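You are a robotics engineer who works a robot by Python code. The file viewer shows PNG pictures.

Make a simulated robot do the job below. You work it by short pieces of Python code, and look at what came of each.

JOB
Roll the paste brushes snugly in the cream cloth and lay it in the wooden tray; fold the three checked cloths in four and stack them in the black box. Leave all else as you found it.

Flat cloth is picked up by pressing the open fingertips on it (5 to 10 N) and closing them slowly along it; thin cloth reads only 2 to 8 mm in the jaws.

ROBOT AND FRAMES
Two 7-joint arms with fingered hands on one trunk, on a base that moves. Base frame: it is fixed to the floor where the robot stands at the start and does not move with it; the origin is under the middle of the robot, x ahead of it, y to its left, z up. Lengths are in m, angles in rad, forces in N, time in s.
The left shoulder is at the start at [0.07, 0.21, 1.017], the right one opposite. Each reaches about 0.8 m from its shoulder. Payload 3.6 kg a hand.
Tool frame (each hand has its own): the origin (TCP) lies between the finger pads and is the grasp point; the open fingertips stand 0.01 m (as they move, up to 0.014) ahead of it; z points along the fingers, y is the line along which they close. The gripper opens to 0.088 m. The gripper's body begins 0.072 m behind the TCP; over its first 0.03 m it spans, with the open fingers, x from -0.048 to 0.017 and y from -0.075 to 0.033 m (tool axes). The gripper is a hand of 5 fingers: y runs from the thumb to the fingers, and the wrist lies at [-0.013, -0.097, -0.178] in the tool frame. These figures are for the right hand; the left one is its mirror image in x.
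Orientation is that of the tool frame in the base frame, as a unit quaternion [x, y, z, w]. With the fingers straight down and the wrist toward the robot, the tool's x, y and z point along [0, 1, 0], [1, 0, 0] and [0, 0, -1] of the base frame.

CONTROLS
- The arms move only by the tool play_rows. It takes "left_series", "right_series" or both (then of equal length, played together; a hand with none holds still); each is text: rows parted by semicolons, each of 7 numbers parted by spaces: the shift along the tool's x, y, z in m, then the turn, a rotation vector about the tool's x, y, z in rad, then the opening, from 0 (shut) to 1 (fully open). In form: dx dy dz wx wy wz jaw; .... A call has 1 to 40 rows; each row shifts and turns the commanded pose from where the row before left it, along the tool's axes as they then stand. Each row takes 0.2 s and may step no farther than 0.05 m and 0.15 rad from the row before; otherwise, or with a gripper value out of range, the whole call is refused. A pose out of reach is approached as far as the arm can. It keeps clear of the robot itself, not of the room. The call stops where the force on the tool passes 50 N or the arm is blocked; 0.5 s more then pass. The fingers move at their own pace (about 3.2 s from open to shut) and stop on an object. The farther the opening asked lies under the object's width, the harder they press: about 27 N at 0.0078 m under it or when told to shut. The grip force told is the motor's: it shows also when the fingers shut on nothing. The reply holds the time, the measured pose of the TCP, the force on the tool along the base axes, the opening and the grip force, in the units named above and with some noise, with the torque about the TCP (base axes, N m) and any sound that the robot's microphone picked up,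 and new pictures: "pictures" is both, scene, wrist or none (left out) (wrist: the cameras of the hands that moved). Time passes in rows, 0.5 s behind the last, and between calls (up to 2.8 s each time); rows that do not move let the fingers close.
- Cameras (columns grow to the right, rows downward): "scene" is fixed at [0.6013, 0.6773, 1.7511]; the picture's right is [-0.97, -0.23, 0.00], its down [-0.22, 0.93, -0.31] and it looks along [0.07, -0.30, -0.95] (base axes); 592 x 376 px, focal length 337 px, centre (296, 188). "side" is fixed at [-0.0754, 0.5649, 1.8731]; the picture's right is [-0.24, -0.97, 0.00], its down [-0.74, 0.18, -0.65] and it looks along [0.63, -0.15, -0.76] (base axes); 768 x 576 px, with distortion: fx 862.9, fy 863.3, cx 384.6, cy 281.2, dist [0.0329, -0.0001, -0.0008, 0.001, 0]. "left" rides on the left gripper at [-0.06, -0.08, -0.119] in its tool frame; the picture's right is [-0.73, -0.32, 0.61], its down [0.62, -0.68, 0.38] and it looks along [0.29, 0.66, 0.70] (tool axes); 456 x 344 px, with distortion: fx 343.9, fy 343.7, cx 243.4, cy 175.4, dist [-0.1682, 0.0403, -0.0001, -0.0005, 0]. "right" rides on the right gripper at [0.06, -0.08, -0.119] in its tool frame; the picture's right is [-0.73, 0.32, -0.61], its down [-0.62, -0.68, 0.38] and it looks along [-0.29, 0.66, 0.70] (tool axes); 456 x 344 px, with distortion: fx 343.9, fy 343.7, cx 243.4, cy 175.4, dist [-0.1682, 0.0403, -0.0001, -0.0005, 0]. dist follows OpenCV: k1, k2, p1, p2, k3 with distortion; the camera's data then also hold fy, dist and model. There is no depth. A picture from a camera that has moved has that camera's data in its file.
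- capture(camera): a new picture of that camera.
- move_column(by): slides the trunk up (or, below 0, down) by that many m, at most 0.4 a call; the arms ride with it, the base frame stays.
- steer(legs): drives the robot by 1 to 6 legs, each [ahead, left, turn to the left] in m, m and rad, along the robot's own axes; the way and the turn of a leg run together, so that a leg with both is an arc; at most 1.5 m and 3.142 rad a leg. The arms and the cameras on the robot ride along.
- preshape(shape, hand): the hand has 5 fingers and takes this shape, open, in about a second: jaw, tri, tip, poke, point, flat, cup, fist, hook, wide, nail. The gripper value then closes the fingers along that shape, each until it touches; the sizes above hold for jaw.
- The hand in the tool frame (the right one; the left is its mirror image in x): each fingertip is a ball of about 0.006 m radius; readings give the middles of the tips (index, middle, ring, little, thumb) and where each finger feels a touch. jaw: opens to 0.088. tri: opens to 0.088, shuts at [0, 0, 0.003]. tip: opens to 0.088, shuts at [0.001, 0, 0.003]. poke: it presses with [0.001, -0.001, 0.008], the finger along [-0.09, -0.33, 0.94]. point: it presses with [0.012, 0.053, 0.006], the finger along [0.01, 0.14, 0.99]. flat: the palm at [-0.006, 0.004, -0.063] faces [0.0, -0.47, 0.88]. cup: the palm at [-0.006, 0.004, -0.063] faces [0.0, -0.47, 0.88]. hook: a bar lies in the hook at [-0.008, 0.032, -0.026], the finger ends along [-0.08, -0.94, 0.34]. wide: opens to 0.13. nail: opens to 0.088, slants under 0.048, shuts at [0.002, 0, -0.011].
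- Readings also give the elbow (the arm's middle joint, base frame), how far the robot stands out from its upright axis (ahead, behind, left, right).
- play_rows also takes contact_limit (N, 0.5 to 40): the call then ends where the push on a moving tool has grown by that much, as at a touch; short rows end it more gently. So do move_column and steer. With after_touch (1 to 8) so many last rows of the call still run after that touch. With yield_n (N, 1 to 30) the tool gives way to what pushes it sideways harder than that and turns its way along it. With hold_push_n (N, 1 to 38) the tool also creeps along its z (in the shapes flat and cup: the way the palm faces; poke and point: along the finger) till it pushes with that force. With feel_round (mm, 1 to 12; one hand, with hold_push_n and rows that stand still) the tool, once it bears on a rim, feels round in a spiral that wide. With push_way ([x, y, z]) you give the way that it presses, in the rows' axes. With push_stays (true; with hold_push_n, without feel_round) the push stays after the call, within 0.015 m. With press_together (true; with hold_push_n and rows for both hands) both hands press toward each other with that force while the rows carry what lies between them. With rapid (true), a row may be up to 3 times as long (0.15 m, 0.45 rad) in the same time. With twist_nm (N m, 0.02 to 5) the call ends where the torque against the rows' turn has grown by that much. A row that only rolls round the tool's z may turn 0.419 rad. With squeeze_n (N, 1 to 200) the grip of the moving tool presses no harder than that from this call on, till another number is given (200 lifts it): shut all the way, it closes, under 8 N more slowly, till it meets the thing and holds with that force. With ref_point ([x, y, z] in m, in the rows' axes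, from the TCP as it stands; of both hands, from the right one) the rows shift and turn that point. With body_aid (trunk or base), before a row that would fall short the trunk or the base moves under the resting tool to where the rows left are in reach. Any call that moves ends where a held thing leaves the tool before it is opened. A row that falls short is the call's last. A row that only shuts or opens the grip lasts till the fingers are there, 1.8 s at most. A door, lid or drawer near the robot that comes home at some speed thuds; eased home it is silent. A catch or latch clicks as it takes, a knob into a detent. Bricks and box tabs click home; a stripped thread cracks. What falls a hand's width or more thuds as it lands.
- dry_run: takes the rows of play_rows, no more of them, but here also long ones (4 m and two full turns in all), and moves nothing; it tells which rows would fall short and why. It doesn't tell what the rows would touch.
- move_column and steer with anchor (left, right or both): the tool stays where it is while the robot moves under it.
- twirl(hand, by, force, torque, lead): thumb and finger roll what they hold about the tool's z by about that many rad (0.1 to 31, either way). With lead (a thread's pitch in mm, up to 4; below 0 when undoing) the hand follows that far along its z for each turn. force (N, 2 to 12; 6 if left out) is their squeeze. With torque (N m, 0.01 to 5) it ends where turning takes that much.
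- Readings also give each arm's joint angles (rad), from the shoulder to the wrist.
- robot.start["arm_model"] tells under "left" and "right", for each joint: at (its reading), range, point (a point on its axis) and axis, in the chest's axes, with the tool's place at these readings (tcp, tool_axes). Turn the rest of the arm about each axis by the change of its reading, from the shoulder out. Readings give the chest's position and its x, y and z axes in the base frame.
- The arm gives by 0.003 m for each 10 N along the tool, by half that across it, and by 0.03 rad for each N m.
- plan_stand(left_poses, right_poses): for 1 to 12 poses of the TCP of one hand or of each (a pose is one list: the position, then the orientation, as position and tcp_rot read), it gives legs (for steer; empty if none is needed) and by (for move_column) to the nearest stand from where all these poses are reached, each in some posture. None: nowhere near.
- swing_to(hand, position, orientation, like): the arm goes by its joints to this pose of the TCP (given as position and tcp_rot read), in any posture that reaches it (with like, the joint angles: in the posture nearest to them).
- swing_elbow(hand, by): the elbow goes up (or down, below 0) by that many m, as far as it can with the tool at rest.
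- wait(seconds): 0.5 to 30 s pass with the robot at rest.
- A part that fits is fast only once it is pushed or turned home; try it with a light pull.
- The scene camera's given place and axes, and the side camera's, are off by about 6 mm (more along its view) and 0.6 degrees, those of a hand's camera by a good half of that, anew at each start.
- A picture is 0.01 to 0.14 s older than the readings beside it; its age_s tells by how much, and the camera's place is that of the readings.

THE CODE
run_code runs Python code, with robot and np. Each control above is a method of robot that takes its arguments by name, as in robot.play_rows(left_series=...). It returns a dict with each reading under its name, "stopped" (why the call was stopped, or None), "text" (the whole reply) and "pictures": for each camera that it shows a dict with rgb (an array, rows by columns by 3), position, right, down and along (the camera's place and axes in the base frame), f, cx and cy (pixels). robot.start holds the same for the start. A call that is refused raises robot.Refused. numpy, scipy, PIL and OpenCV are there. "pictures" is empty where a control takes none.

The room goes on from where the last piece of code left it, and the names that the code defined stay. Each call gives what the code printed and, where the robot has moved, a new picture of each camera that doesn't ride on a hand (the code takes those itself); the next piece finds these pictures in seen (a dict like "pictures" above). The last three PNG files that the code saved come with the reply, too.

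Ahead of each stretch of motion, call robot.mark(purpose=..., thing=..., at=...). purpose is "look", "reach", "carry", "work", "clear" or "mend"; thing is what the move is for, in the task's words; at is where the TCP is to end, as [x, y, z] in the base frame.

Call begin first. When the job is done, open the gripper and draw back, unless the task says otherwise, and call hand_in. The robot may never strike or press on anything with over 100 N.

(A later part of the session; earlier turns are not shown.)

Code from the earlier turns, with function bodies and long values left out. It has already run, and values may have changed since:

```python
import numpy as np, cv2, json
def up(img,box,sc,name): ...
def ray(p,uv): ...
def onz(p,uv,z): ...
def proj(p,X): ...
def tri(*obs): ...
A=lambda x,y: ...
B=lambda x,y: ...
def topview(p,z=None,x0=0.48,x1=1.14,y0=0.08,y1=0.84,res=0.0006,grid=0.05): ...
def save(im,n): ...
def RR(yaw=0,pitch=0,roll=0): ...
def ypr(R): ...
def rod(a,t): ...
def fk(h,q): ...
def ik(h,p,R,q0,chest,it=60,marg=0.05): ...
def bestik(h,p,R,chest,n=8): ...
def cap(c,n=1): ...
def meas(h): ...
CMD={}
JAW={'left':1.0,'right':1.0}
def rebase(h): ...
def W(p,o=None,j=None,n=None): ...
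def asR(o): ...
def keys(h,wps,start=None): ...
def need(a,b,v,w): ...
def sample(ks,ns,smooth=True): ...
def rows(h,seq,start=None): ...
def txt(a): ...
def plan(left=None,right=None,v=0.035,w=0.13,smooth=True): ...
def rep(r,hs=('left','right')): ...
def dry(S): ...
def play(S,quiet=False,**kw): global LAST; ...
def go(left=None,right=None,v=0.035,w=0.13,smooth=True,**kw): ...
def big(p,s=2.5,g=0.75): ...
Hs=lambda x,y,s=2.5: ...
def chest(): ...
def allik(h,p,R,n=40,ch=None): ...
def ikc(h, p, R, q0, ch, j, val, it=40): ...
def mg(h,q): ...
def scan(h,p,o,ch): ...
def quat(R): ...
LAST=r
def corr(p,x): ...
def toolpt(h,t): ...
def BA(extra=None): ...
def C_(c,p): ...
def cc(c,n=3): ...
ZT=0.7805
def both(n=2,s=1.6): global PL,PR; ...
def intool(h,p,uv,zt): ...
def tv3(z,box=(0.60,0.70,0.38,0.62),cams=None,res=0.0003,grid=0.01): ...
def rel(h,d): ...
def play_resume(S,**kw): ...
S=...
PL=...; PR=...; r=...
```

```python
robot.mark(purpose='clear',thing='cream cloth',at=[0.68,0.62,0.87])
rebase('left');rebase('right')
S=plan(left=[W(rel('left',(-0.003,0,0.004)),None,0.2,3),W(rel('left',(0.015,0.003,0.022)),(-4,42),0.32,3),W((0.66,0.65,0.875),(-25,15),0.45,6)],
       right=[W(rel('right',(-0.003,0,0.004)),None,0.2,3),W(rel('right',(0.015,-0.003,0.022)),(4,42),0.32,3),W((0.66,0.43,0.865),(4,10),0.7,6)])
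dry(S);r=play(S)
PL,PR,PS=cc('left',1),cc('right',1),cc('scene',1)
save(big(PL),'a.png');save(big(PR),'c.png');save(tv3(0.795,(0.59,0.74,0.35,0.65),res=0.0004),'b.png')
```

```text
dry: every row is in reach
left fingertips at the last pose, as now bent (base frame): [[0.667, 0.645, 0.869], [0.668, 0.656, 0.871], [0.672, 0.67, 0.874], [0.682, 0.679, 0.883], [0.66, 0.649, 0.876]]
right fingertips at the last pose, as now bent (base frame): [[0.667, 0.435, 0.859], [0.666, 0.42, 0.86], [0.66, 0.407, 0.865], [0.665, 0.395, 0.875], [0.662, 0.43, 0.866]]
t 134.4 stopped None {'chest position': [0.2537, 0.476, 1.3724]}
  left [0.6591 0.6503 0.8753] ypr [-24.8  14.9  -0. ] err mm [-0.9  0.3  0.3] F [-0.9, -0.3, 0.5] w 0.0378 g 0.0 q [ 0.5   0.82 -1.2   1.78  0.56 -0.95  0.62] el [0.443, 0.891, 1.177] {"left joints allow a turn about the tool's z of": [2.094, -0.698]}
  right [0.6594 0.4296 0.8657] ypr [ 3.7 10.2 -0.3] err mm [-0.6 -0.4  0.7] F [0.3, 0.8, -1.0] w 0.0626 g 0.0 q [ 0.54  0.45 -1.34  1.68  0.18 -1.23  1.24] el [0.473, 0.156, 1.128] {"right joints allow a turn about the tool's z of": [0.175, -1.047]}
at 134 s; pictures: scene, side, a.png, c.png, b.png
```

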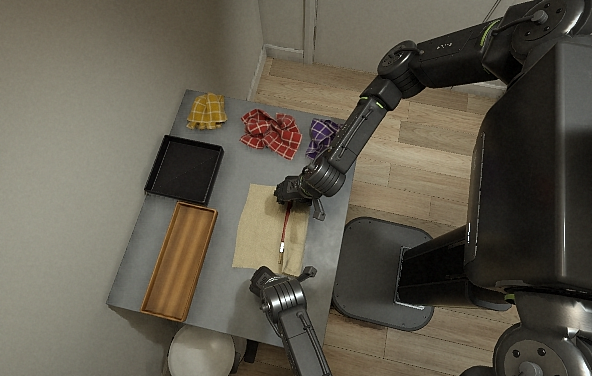

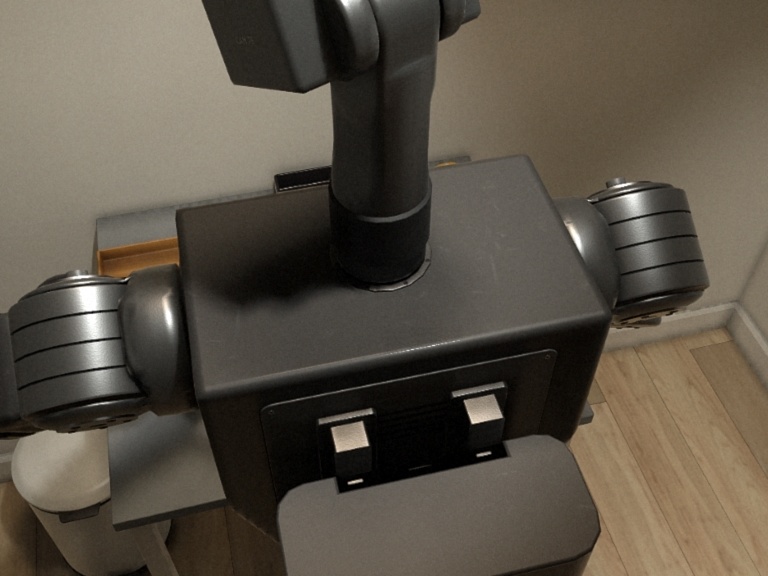

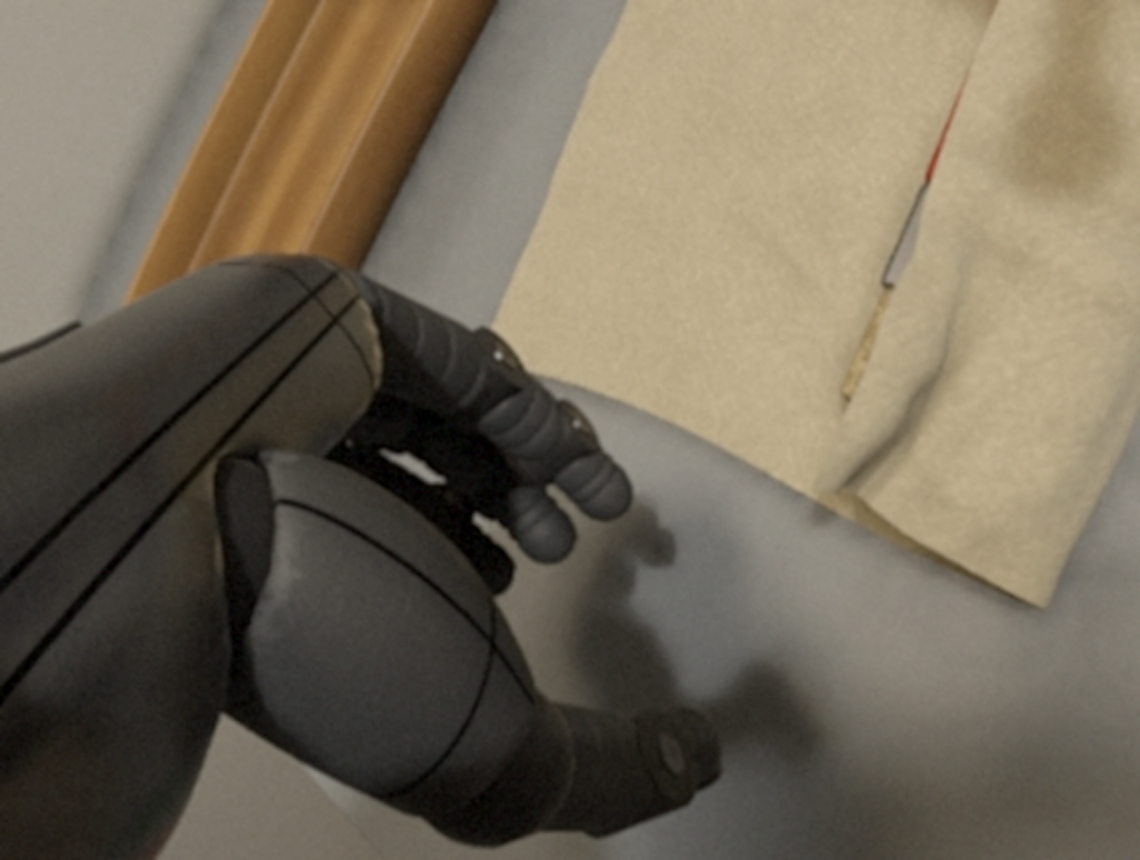

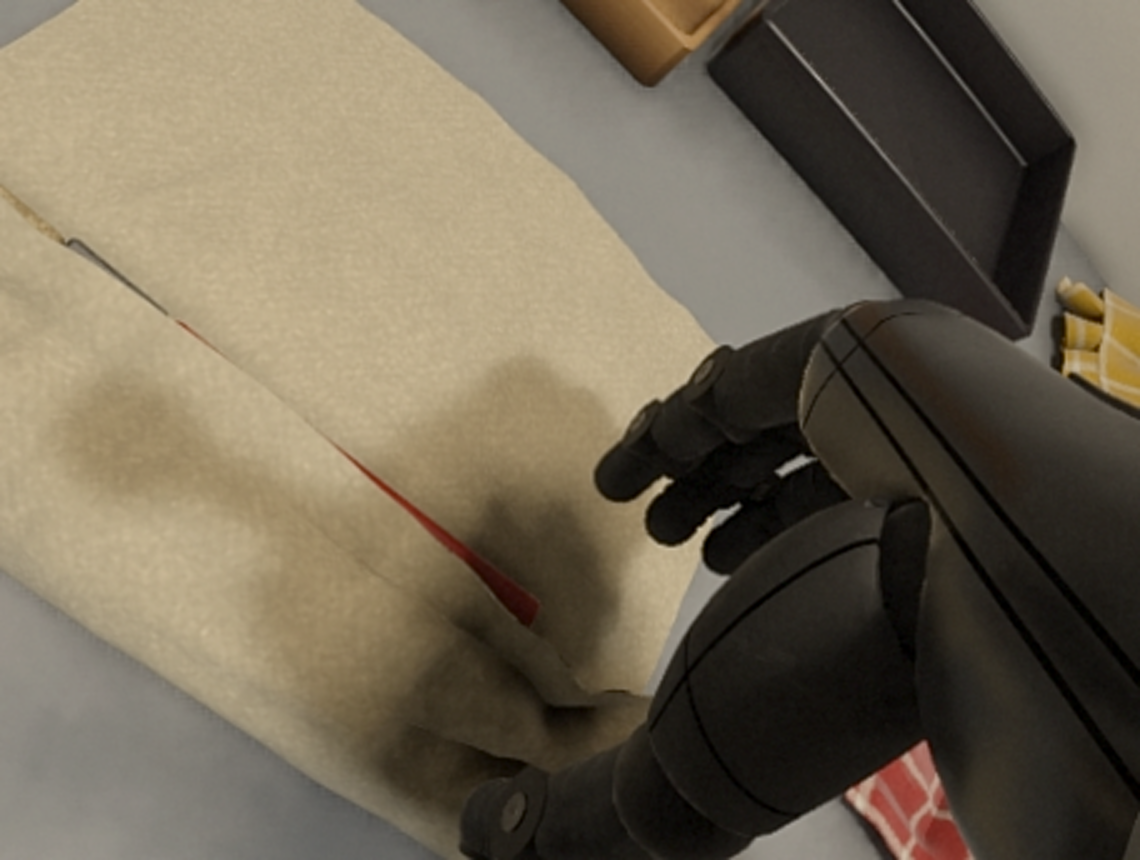

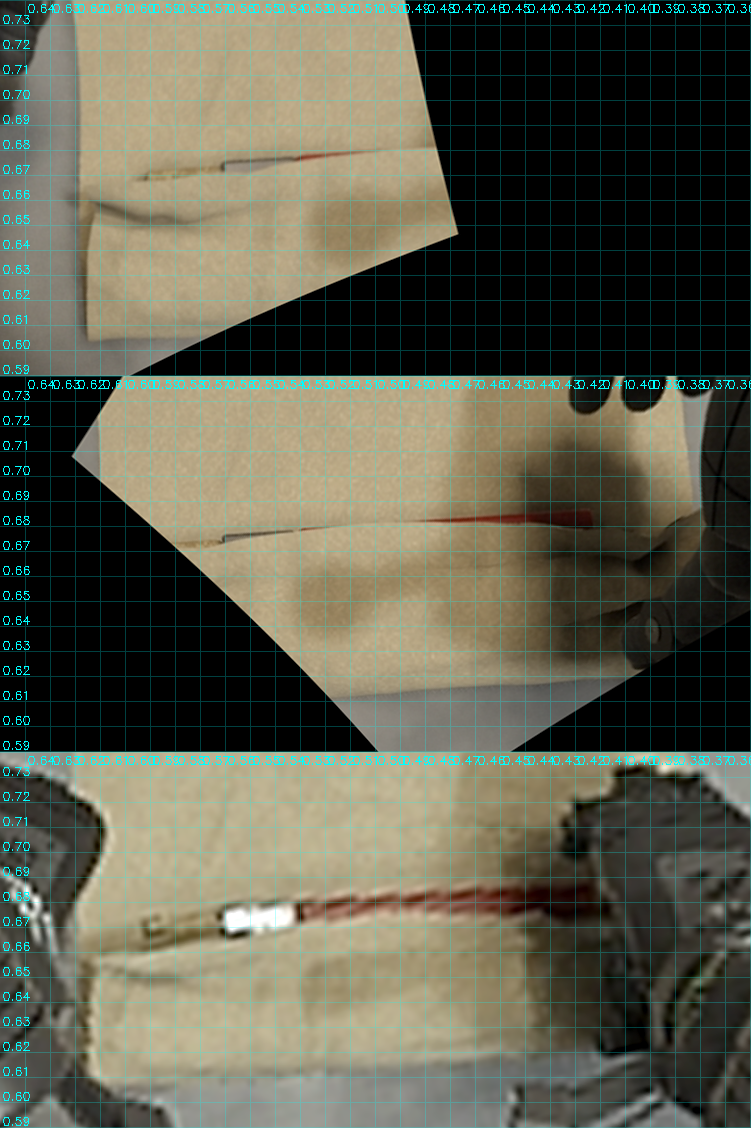

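```python
YB=3.5
def RH(h,pitch,roll=7,yaw=None): return RR(YB if yaw is None else yaw,pitch,roll if h=='right' else -roll)
robot.mark(purpose='reach',thing='cream cloth with the paste brushes',at=[0.655,0.435,0.801])
S=plan(left=[W((0.646,0.585,0.845),RH('left',-8),0.9,5),W((0.644,0.573,0.822),RH('left',-12),0.97,3),W((0.644,0.573,0.8005),None,0.97,3),W((0.660,0.574,0.8005),None,0.97,4)],
       right=[W((0.654,0.432,0.845),RH('right',-8),0.9,5),W((0.653,0.433,0.822),RH('right',-12),0.97,3),W((0.653,0.433,0.8005),None,0.97,3),W((0.669,0.434,0.8005),None,0.97,4)])
r=robot.dry_run(**{h+'_series':txt(rows(h,s)) for h,s in S.items()});print(r['text'])
if 'every row is in reach' in r['text']:
    r=play(S)
    PL,PR,PS=cc('left',1),cc('right',1),cc('scene',1)
    save(big(PL),'a.png');save(big(PR),'c.png');save(tv3(0.795,(0.59,0.74,0.35,0.65),res=0.0004),'b.png')
```

```text
every row is in reach
left fingertips at the last pose, as now bent (base frame): [[0.685, 0.57, 0.802], [0.686, 0.585, 0.801], [0.684, 0.599, 0.803], [0.684, 0.613, 0.812], [0.635, 0.572, 0.792]]
right fingertips at the last pose, as now bent (base frame): [[0.705, 0.441, 0.805], [0.705, 0.426, 0.803], [0.707, 0.412, 0.805], [0.707, 0.399, 0.815], [0.632, 0.432, 0.79]]
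t 138.1 stopped None {'chest position': [0.2529, 0.4754, 1.3722]}
  left [0.659  0.5742 0.801 ] ypr [  3.6 -11.8  -6.6] err mm [-1.   0.2  0.5] F [0.7, -0.1, -1.0] w 0.0806 g 0.1 q [ 0.07  0.46 -1.    1.52 -0.61 -0.78  1.56] el [0.358, 0.798, 1.088] {"left joints allow a turn about the tool's z of": [5.76, -1.396]}
  right [0.6678 0.4334 0.801 ] ypr [  3.3 -11.8   6.8] err mm [-1.2 -0.6  0.5] F [-0.3, -0.3, 0.1] w 0.0804 g 0.1 q [ 0.34  0.42 -1.36  1.43 -0.52 -0.84  1.7 ] el [0.422, 0.167, 1.099] {"right joints allow a turn about the tool's z of": [1.222, -5.76]}
at 138 s; pictures: scene, side, a.png, c.png, b.png
```

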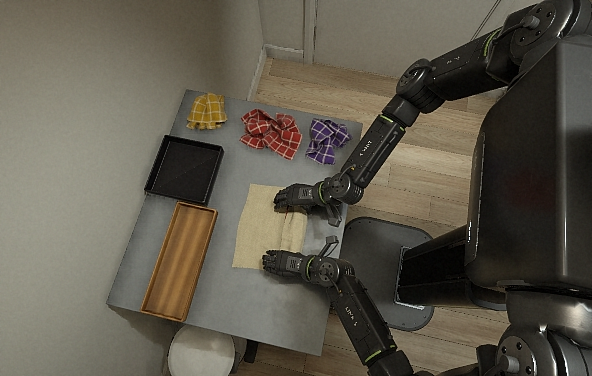

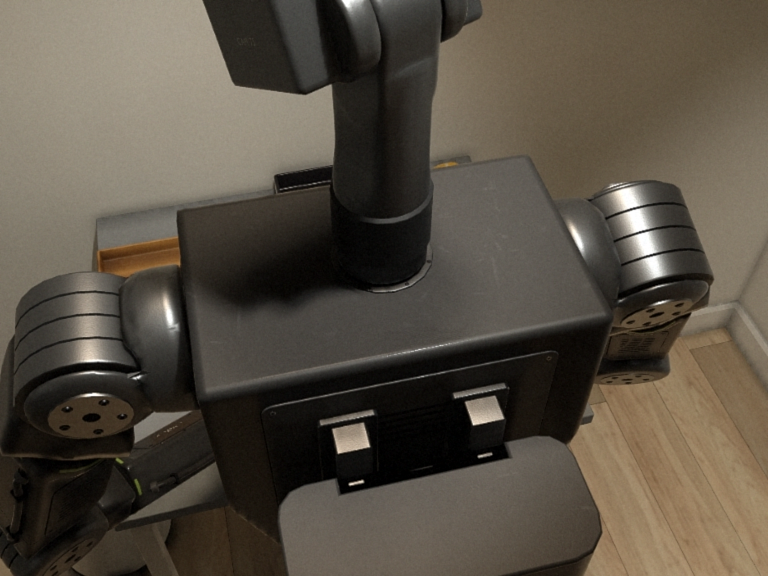

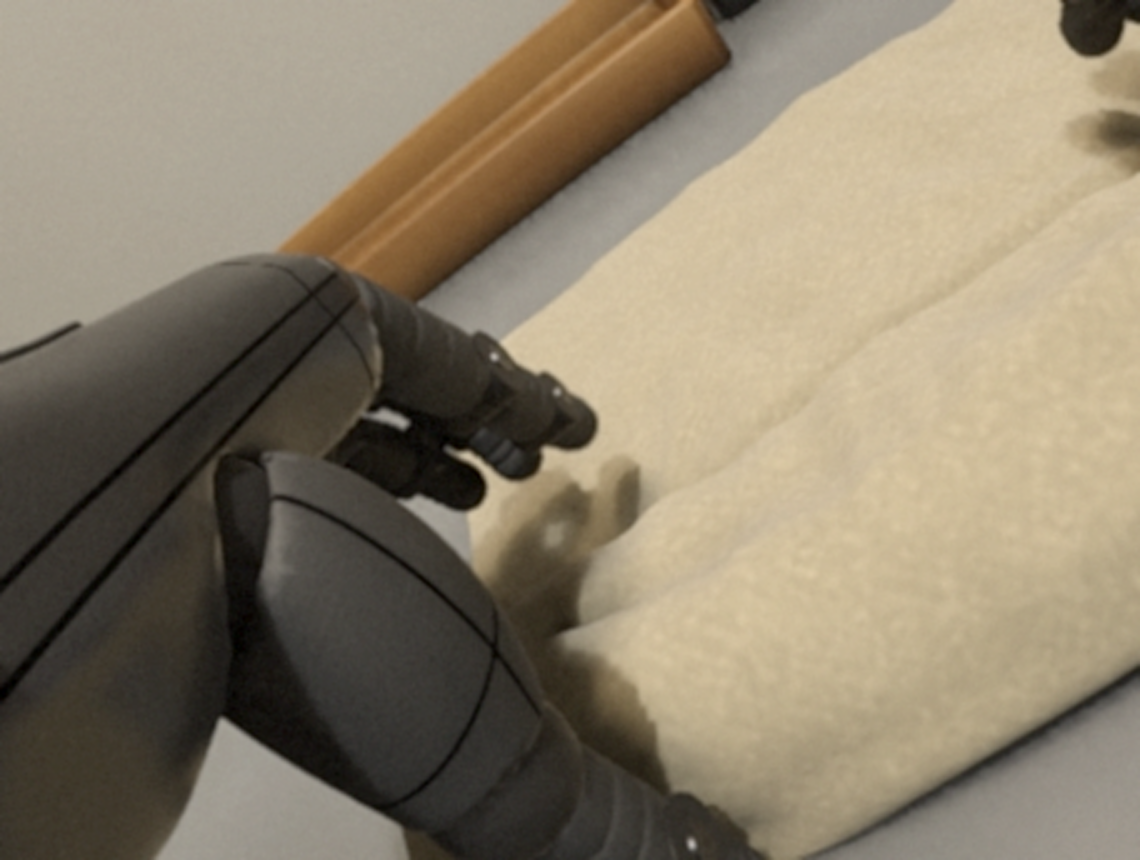

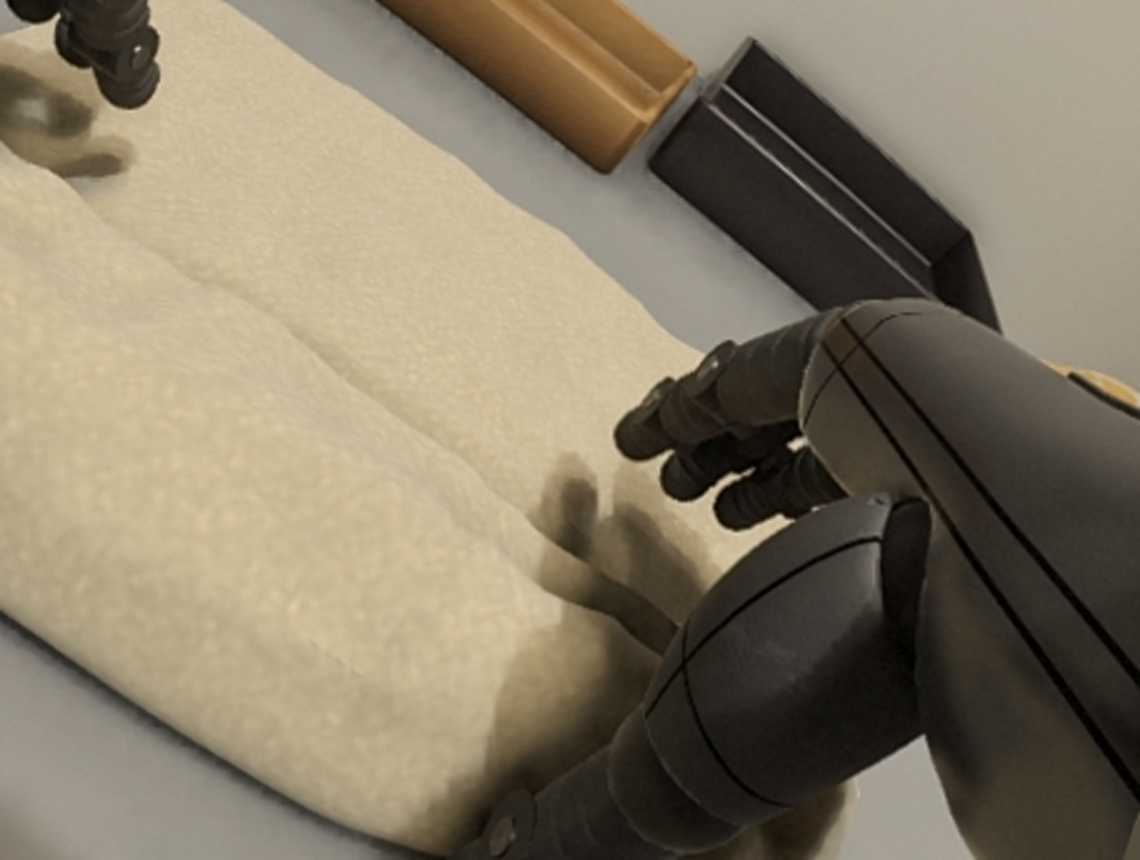

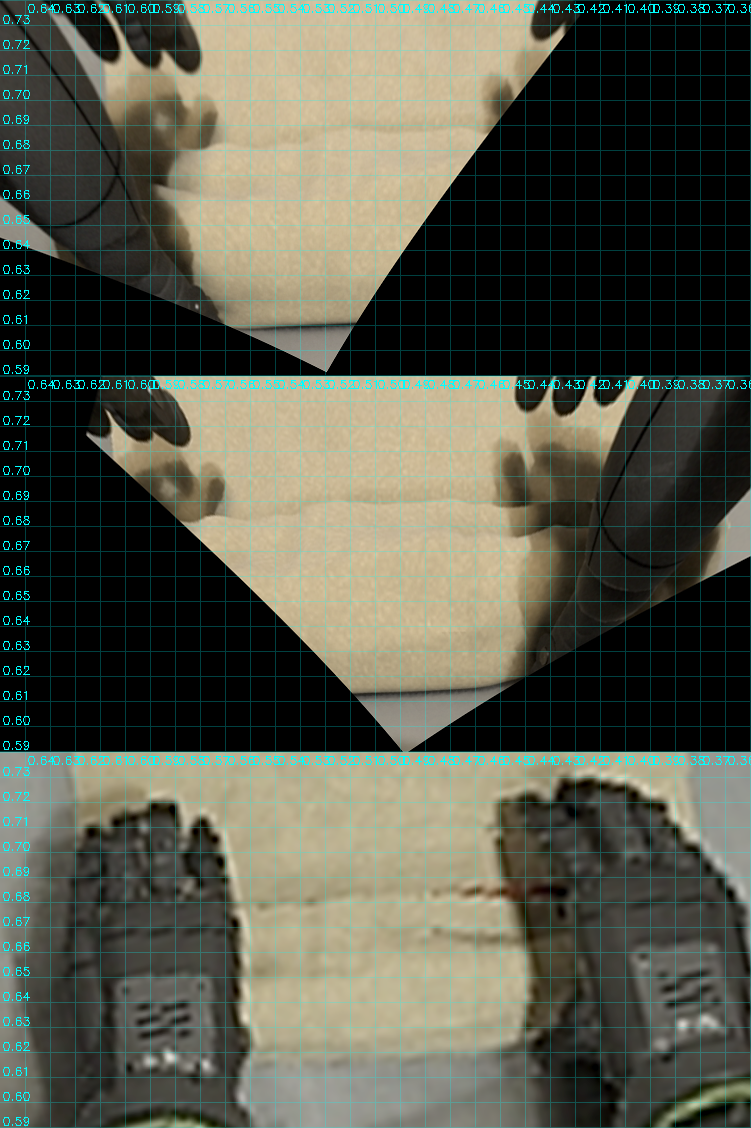

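```python
robot.mark(purpose='work',thing='cream cloth with the paste brushes',at=[0.684,0.435,0.803])
r=go(left=[W((0.675,0.575,0.803),None,None,4)],right=[W((0.686,0.435,0.803),None,None,4)])
PL,PR,PS=cc('left',1),cc('right',1),cc('scene',1)
save(np.hstack([big(PL,1.6),big(PR,1.6)]),'a.png');save(tv3(0.795,(0.59,0.74,0.35,0.65),res=0.0004),'b.png')
```

```text
t 139.7 stopped None {'chest position': [0.253, 0.4755, 1.3722]}
  left [0.6742 0.575  0.8031] ypr [  3.6 -11.8  -6.6] err mm [-0.8  0.   0.1] F [0.9, 0.5, -0.9] w 0.0806 g 0.0 q [ 0.1   0.44 -0.99  1.49 -0.58 -0.77  1.53] el [0.368, 0.795, 1.088] {"left joints allow a turn about the tool's z of": [5.76, -1.396]}
  right [0.6853 0.4344 0.8031] ypr [  3.4 -11.8   6.7] err mm [-0.7 -0.6  0.1] F [-0.4, 0.0, -0.5] w 0.0792 g 0.0 q [ 0.37  0.4  -1.35  1.4  -0.49 -0.82  1.67] el [0.431, 0.172, 1.101] {"right joints allow a turn about the tool's z of": [1.222, -5.76]}
at 141 s; pictures: scene, side, a.png, b.png
```

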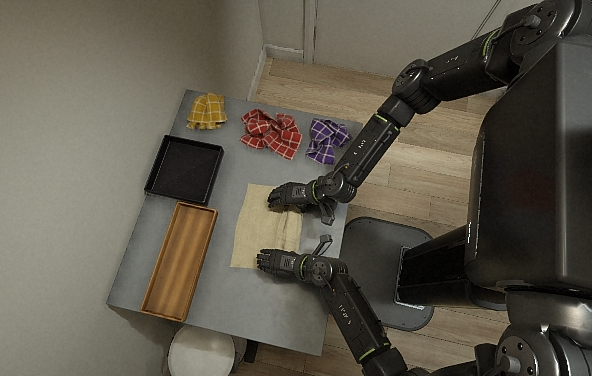

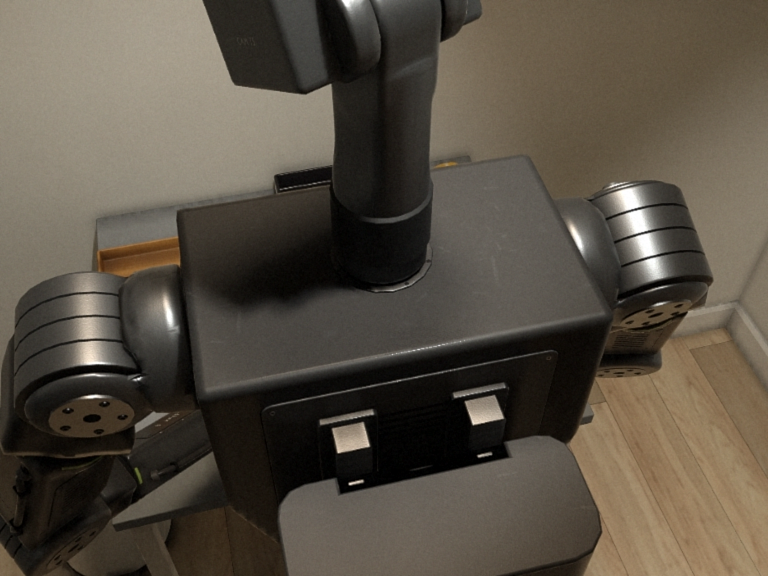

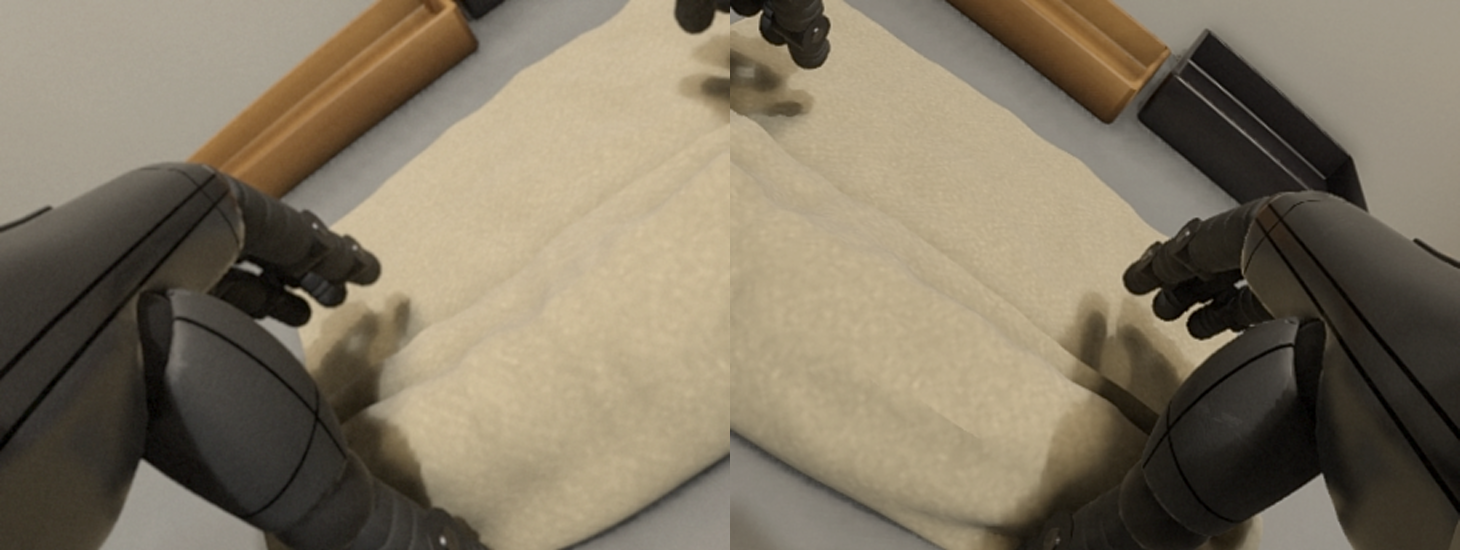

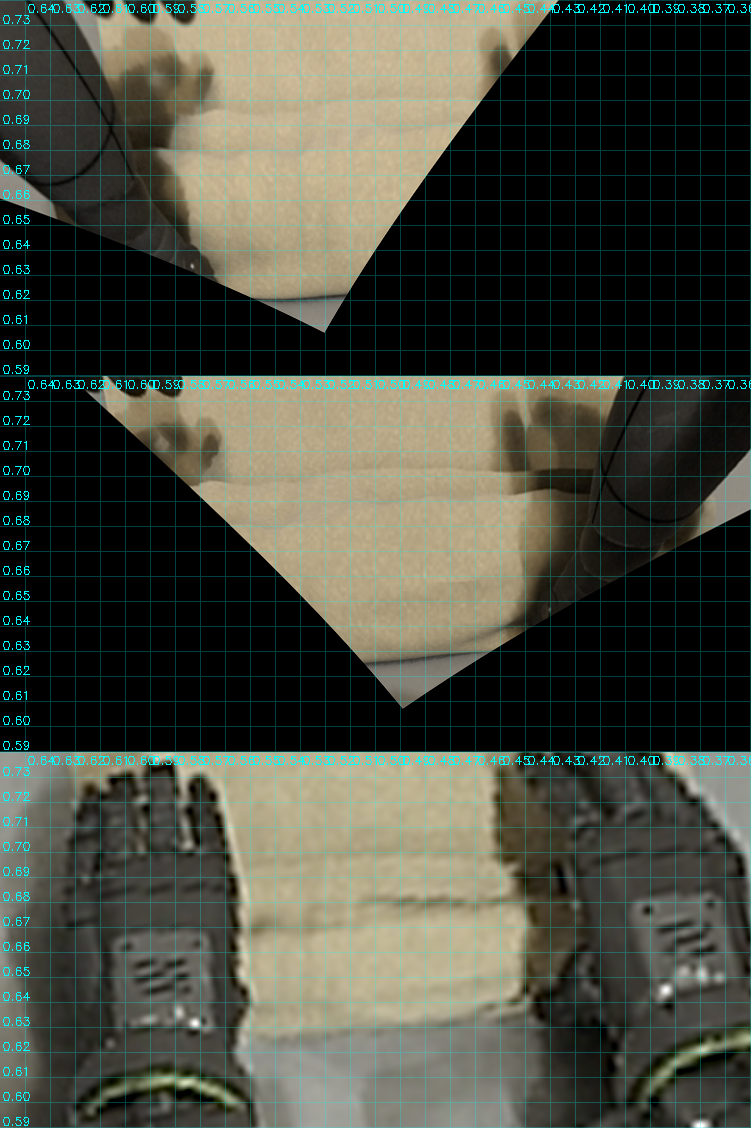

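```python
robot.mark(purpose='work',thing='cream cloth with the paste brushes',at=[0.67,0.435,0.794])
JAW['left']=JAW['right']=0.9
r=go(left=[W((0.666,0.572,0.803),RH('left',-16),0.69,4),W((0.665,0.571,0.7938),RH('left',-1),0.66,5)],
     right=[W((0.674,0.436,0.803),RH('right',-16),0.64,4),W((0.6735,0.436,0.7938),RH('right',-1),0.61,5)],smooth=False)
r=play_resume(plan(left=[W(None,None,0.2,7),W(None,None,0.2,2)],right=[W(None,None,0.2,7),W(None,None,0.2,2)]),squeeze_n=7)
print(r['left_fingertips'],r['right_fingertips'])
def look(z=0.795,box=(0.59,0.74,0.35,0.65)):
    global PL,PR,PS
    PL,PR,PS=cc('left',1),cc('right',1),cc('scene',1)
    save(np.hstack([big(PL,1.7),big(PR,1.7)]),'a.png');save(tv3(z,box,res=0.0004),'b.png')
look()
```

```text
t 143.8 stopped None {'chest position': [0.2533, 0.4755, 1.3725]}
  left [0.6646 0.5706 0.7937] ypr [ 3.9 -0.9 -6.8] err mm [-0.4 -0.4 -0.1] F [0.3, 0.4, -0.3] w 0.0609 g 0.2 q [ 0.18  0.46 -1.03  1.5  -0.25 -0.84  1.37] el [0.389, 0.798, 1.094] {"left joints allow a turn about the tool's z of": [5.934, -1.047]}
  right [0.6727 0.4358 0.794 ] ypr [ 3.3 -0.9  7. ] err mm [-0.8 -0.2  0.2] F [0.2, 0.4, 0.2] w 0.0531 g 0.0 q [ 0.42  0.39 -1.36  1.4  -0.17 -0.84  1.49] el [0.445, 0.172, 1.107] {"right joints allow a turn about the tool's z of": [1.047, -2.269]}
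t 147.0 stopped None {'chest position': [0.2528, 0.4754, 1.3725]}
  left [0.6646 0.5705 0.7943] ypr [ 3.7 -0.9 -6.8] err mm [-0.4 -0.5  0.5] F [0.5, 0.4, 1.6] w 0.0424 g 7.4 q [ 0.18  0.46 -1.03  1.5  -0.24 -0.84  1.36] el [0.39, 0.798, 1.094] {'left_mean force': [0.32, 0.46, 1.09], 'left_touch': [[-0.0051, 0.021, 0.0034], None, None, None, [-0.0001, -0.024, 0.0023]], "left joints allow a turn about the tool's z of": [5.934, -1.047]}
  right [0.6731 0.4355 0.7943] ypr [ 3.3 -0.9  7. ] err mm [-0.4 -0.5  0.5] F [-0.2, -0.1, 1.5] w 0.0407 g 6.7 q [ 0.42  0.39 -1.36  1.4  -0.17 -0.84  1.49] el [0.445, 0.172, 1.107] {'right_mean force': [0.0, 0.02, 0.86], 'right_touch': [[0.0052, 0.0224, 0.0045], [-0.0087, 0.0229, 0.0026], [-0.0233, 0.0228, 0.0009], None, [0.0001, -0.0224, 0.0021]], "right joints allow a turn about the tool's z of": [1.047, -2.269]}
[[-0.0053, 0.0259, 0.0029], [0.0093, 0.0268, 0.0026], [0.0234, 0.0277, 0.0001], [0.0359, 0.0228, -0.0096], [0.0004, -0.029, 0.0031]] [[0.0045, 0.0259, 0.0039], [-0.0082, 0.0272, 0.0035], [-0.0234, 0.0269, 0.0011], [-0.0351, 0.0225, -0.0103], [0.0006, -0.0273, 0.0014]]
at 147 s; pictures: scene, side, a.png, b.png
```

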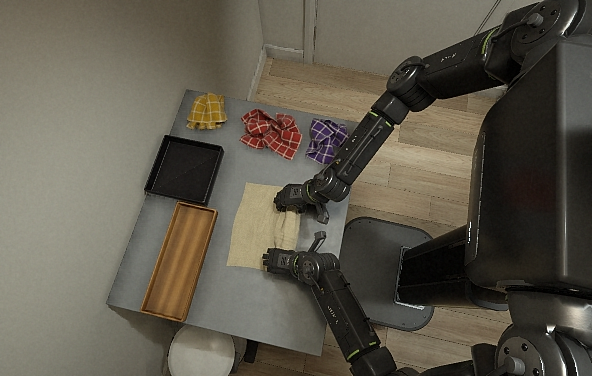

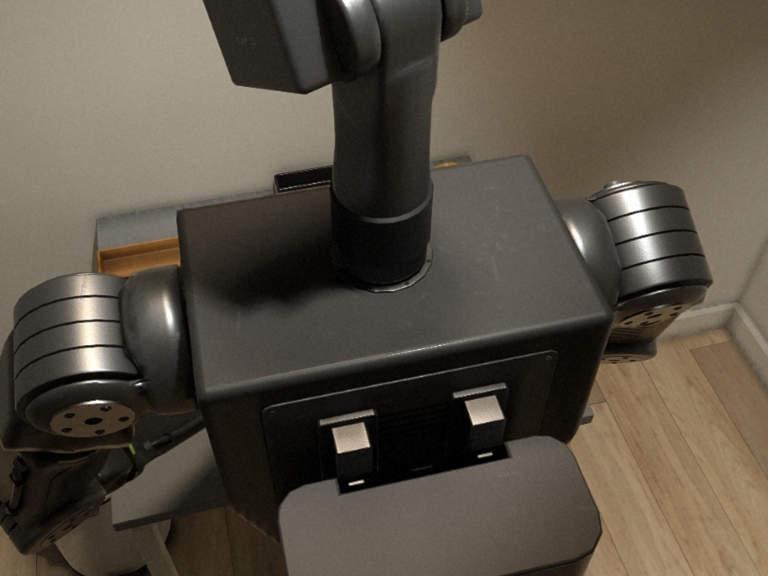

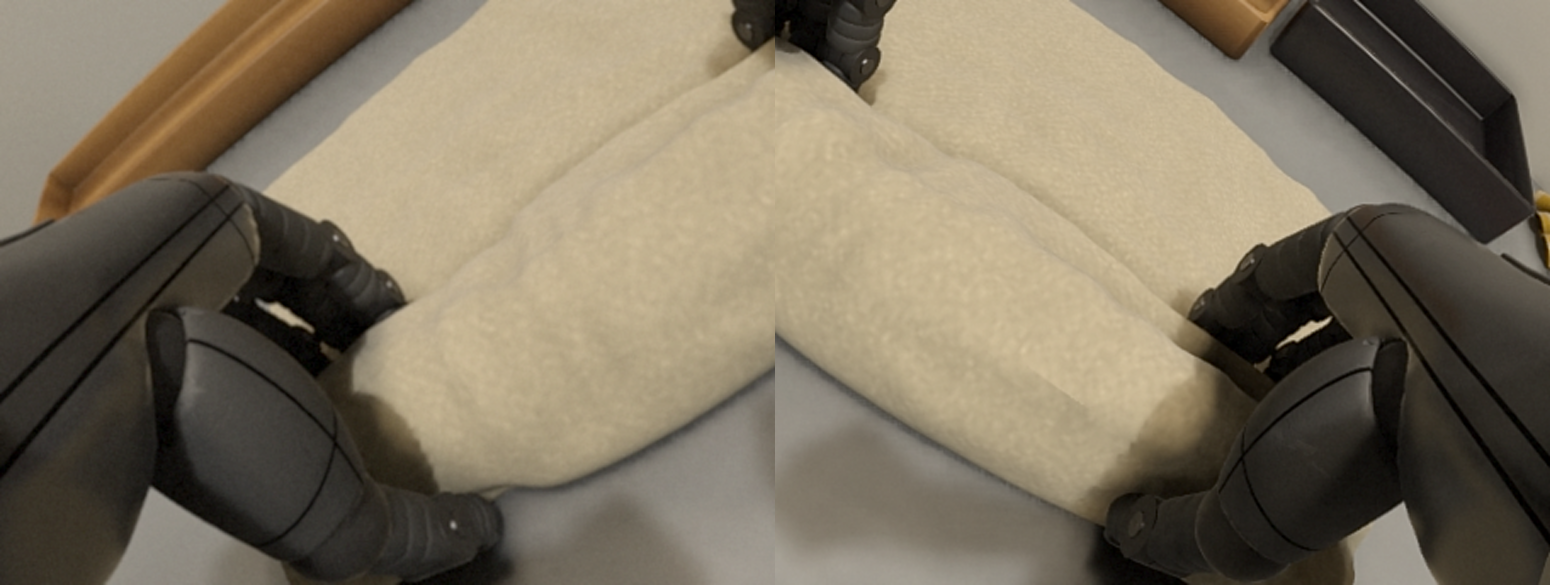

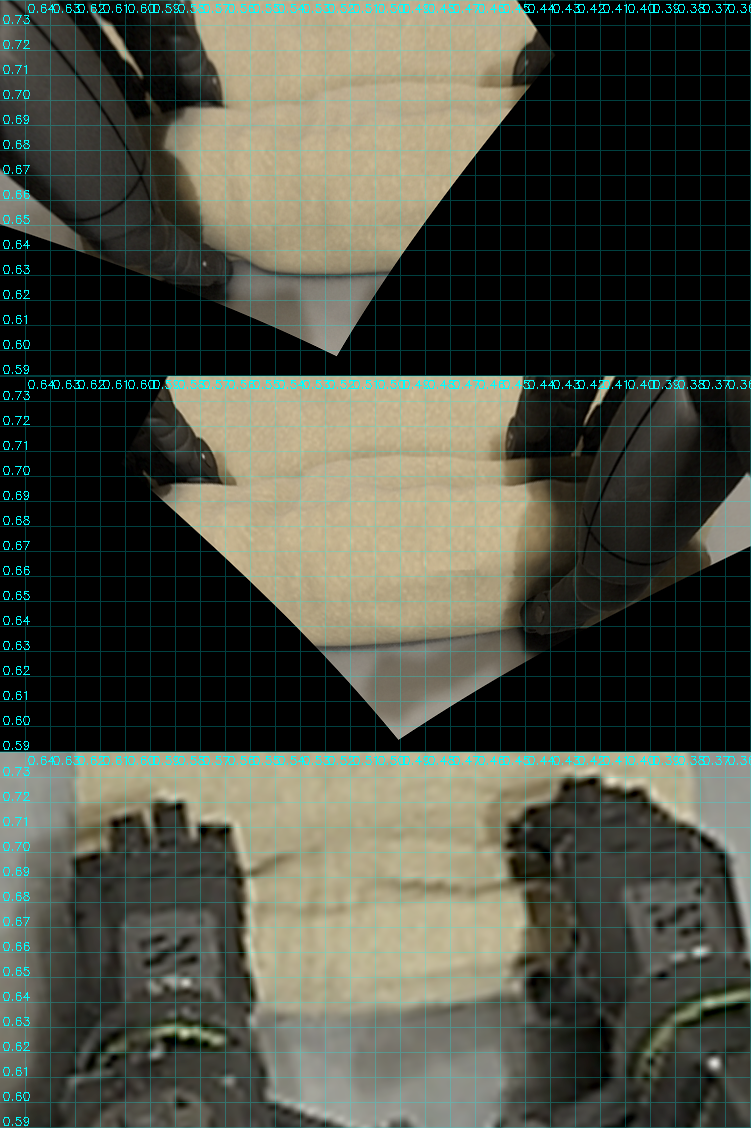

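```python
def stroke(h,p0,p1,dx,n,y=None,yaw0=None,yaw1=0,clear=0.003,roll=7):
    # turn about the front fingertips, which stay just over the cloth and move by dx
    P,R=CMD[h];ft=np.array(LAST[h+'_fingertips'])[1];b0=P+R@ft;out=[]
    yaw0=YB if yaw0 is None else yaw0
    for t in np.linspace(0,1,n+1)[1:]:
        Q=RH(h,p0+(p1-p0)*t,roll,yaw0+(yaw1-yaw0)*t)
        z=b0[2]+(ZT+0.0068+clear-b0[2])*min(1,2*t)
        b=np.array([b0[0]+dx*t,b0[1],z]);p=b-Q@ft;p[1]=P[1] if y is None else P[1]+(y-P[1])*t
        out.append(W(p,Q,None,1))
    return out
S=plan(left=stroke('left',-1,62,-0.042,14,0.571,clear=0.004),right=stroke('right',-1,62,-0.050,14,0.436,clear=0.004))
print(S['left'][-1][0],S['right'][-1][0])
r=robot.dry_run(**{h+'_series':txt(rows(h,s)) for h,s in S.items()});print(r['text'])
if 'every row is in reach' in r['text']:
    robot.mark(purpose='work',thing='cream cloth with the paste brushes',at=S['right'][-1][0].tolist())
    r=play(S,squeeze_n=8);look(0.81,(0.58,0.73,0.35,0.65))
```

```text
[0.64   0.571  0.8167] [0.6424 0.436  0.8174]
every row is in reach
left fingertips at the last pose, as now bent (base frame): [[0.65, 0.566, 0.792], [0.649, 0.579, 0.791], [0.65, 0.594, 0.791], [0.656, 0.608, 0.799], [0.624, 0.57, 0.841]]
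right fingertips at the last pose, as now bent (base frame): [[0.651, 0.441, 0.793], [0.651, 0.427, 0.792], [0.651, 0.413, 0.792], [0.658, 0.399, 0.8], [0.628, 0.436, 0.841]]
t 150.9 stopped None {'chest position': [0.2545, 0.4756, 1.3722]}
  left [0.6403 0.5704 0.8171] ypr [ 0.8 62.1 -6.3] err mm [ 0.3 -0.6  0.4] F [-1.6, 0.0, 2.5] w 0.0409 g 8.8 q [ 0.74  0.2  -1.29  0.73  1.25 -1.36  0.57] el [0.534, 0.718, 1.151] {'left_touch': [[-0.0053, 0.0205, 0.0034], None, None, None, [0.0, -0.0239, 0.0025]], "left joints allow a turn about the tool's z of": [0.524, -0.524]}
  right [0.644  0.4362 0.8174] ypr [-0.  62.2  7. ] err mm [ 1.6  0.2 -0. ] F [2.1, 3.2, 3.3] w 0.0399 g 7.6 q [ 0.77 -0.01 -1.29  0.48  1.24 -1.33  0.53] el [0.54, 0.295, 1.159] {'right_touch': [[0.004, 0.0217, 0.0043], [-0.0097, 0.0217, 0.0027], [-0.024, 0.0231, 0.0012], None, [-0.0006, -0.0227, 0.0023]], "right joints allow a turn about the tool's z of": [0.175, -0.349]}
at 151 s; pictures: scene, side, a.png, b.png
```

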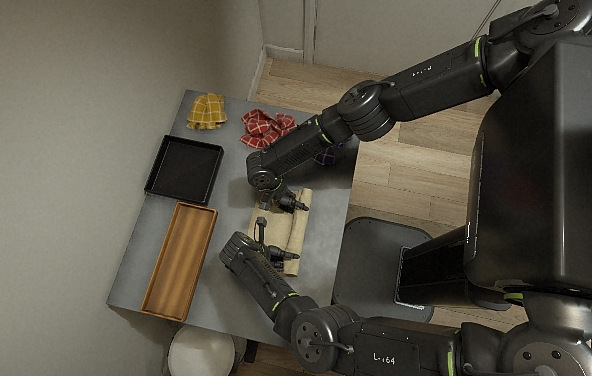

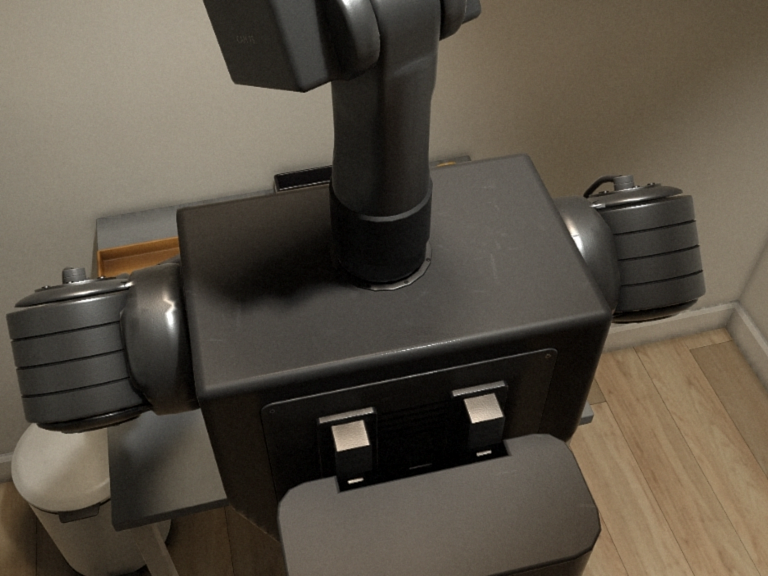

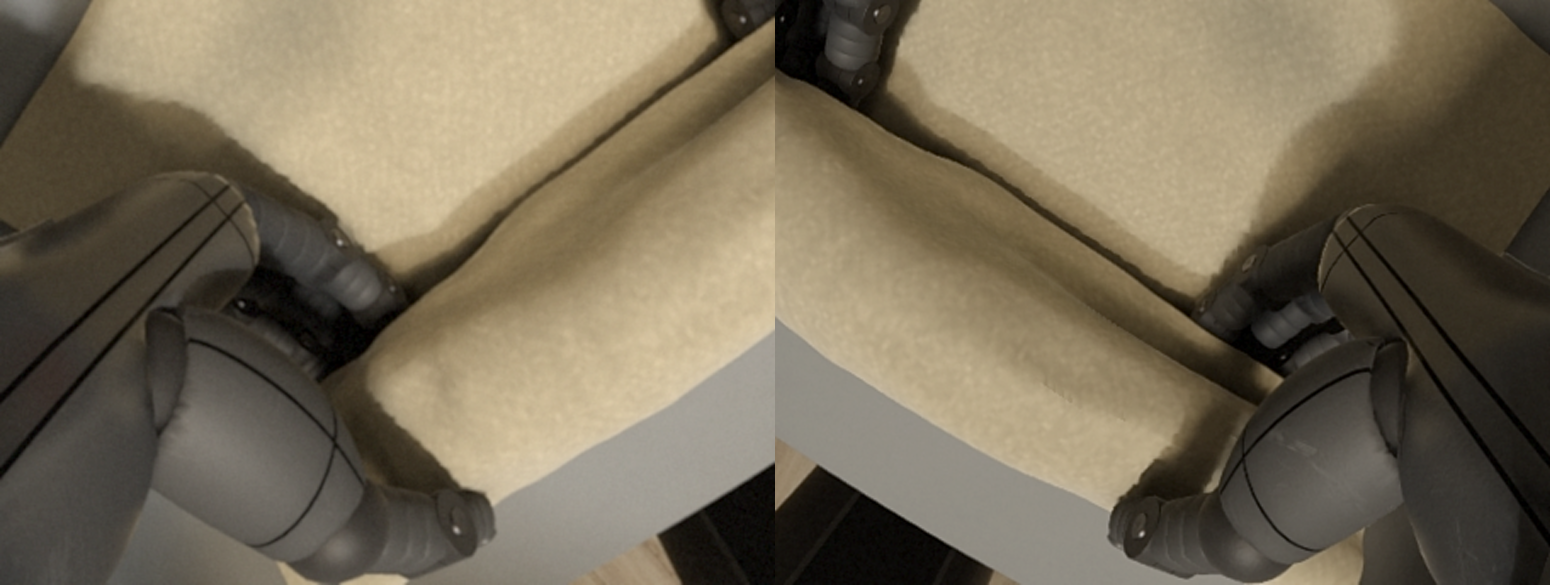

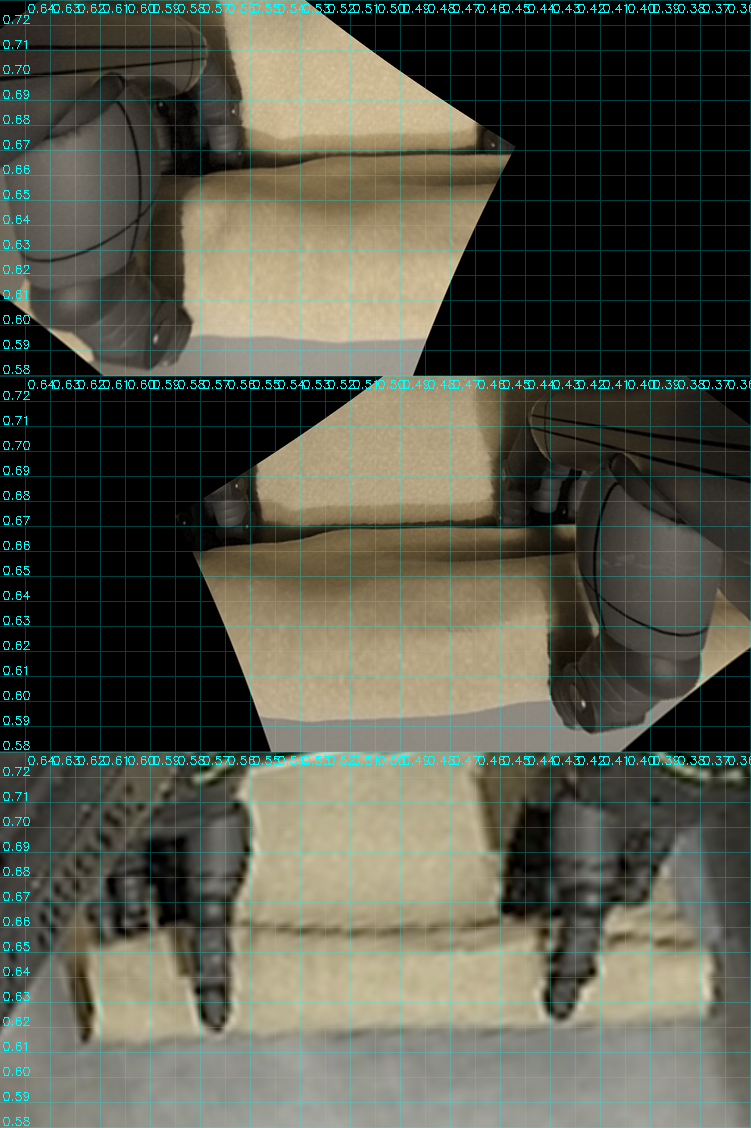

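```python
def tcp_from_ball(h,b,y,pitch,w):
    Q=RH(h,pitch,7,0);ft=np.array([0.009 if h=='left' else -0.009,w/2+0.0065,0.003]);p=np.array([b[0],0,b[1]])-Q@ft;p[1]=y;return p,Q
def regrasp(h,c,y,pitch_end,wopen=0.068,wend=0.058):
    P,R=meas(h);b=(P+R@np.array(LAST[h+'_fingertips'])[1])[[0,2]];w0=LAST[h+'_width'];p0=ypr(R)[1]
    JAW[h]=(w0+0.002)/0.088
    w1=min(w0+0.016,wopen)
    p1,Q1=tcp_from_ball(h,b+[0.010,-0.0005],P[1],p0-4,w1);p2,Q2=tcp_from_ball(h,[max(b[0]+0.026,c[0]+(wopen/2+0.0065)*0.85),b[1]+0.004],y,p0-22,wopen)
    return [W(p1,Q1,w1/0.088,3),W(p2,Q2,wopen/0.088,3),W((c[0],y,c[1]+0.001),RH(h,10,7,0),wopen/0.088,4),W((c[0],y,c[1]),RH(h,pitch_end,7,0),wend/0.088,max(1,int(np.ceil((10-pitch_end)/7.5))))]
S=plan(left=regrasp('left',(0.641,0.814),0.566,-26))
r=robot.dry_run(**{h+'_series':txt(rows(h,s)) for h,s in S.items()});print(r['text'])
if 'every row is in reach' in r['text']:
    robot.mark(purpose='reach',thing='cream cloth with the paste brushes',at=[0.641,0.566,0.814])
    r=play(S);look(0.81,(0.58,0.73,0.35,0.65))
```

```text
every row is in reach
left fingertips at the last pose, as now bent (base frame): [[0.666, 0.56, 0.823], [0.667, 0.574, 0.822], [0.666, 0.588, 0.823], [0.659, 0.603, 0.829], [0.617, 0.565, 0.8]]
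t 154.6 stopped None {'chest position': [0.2537, 0.4762, 1.3718]}
  left [0.6406 0.5655 0.8145] ypr [  0.1 -26.   -7. ] err mm [-0.4 -0.5  0.5] F [2.5, 0.5, -1.0] w 0.0584 g 0.0 q [ 0.28  0.55 -1.49  1.51 -0.95 -1.03  2.09] el [0.401, 0.82, 1.107] {"left joints allow a turn about the tool's z of": [4.887, -1.745]}
at 155 s; pictures: scene, side, a.png, b.png
```

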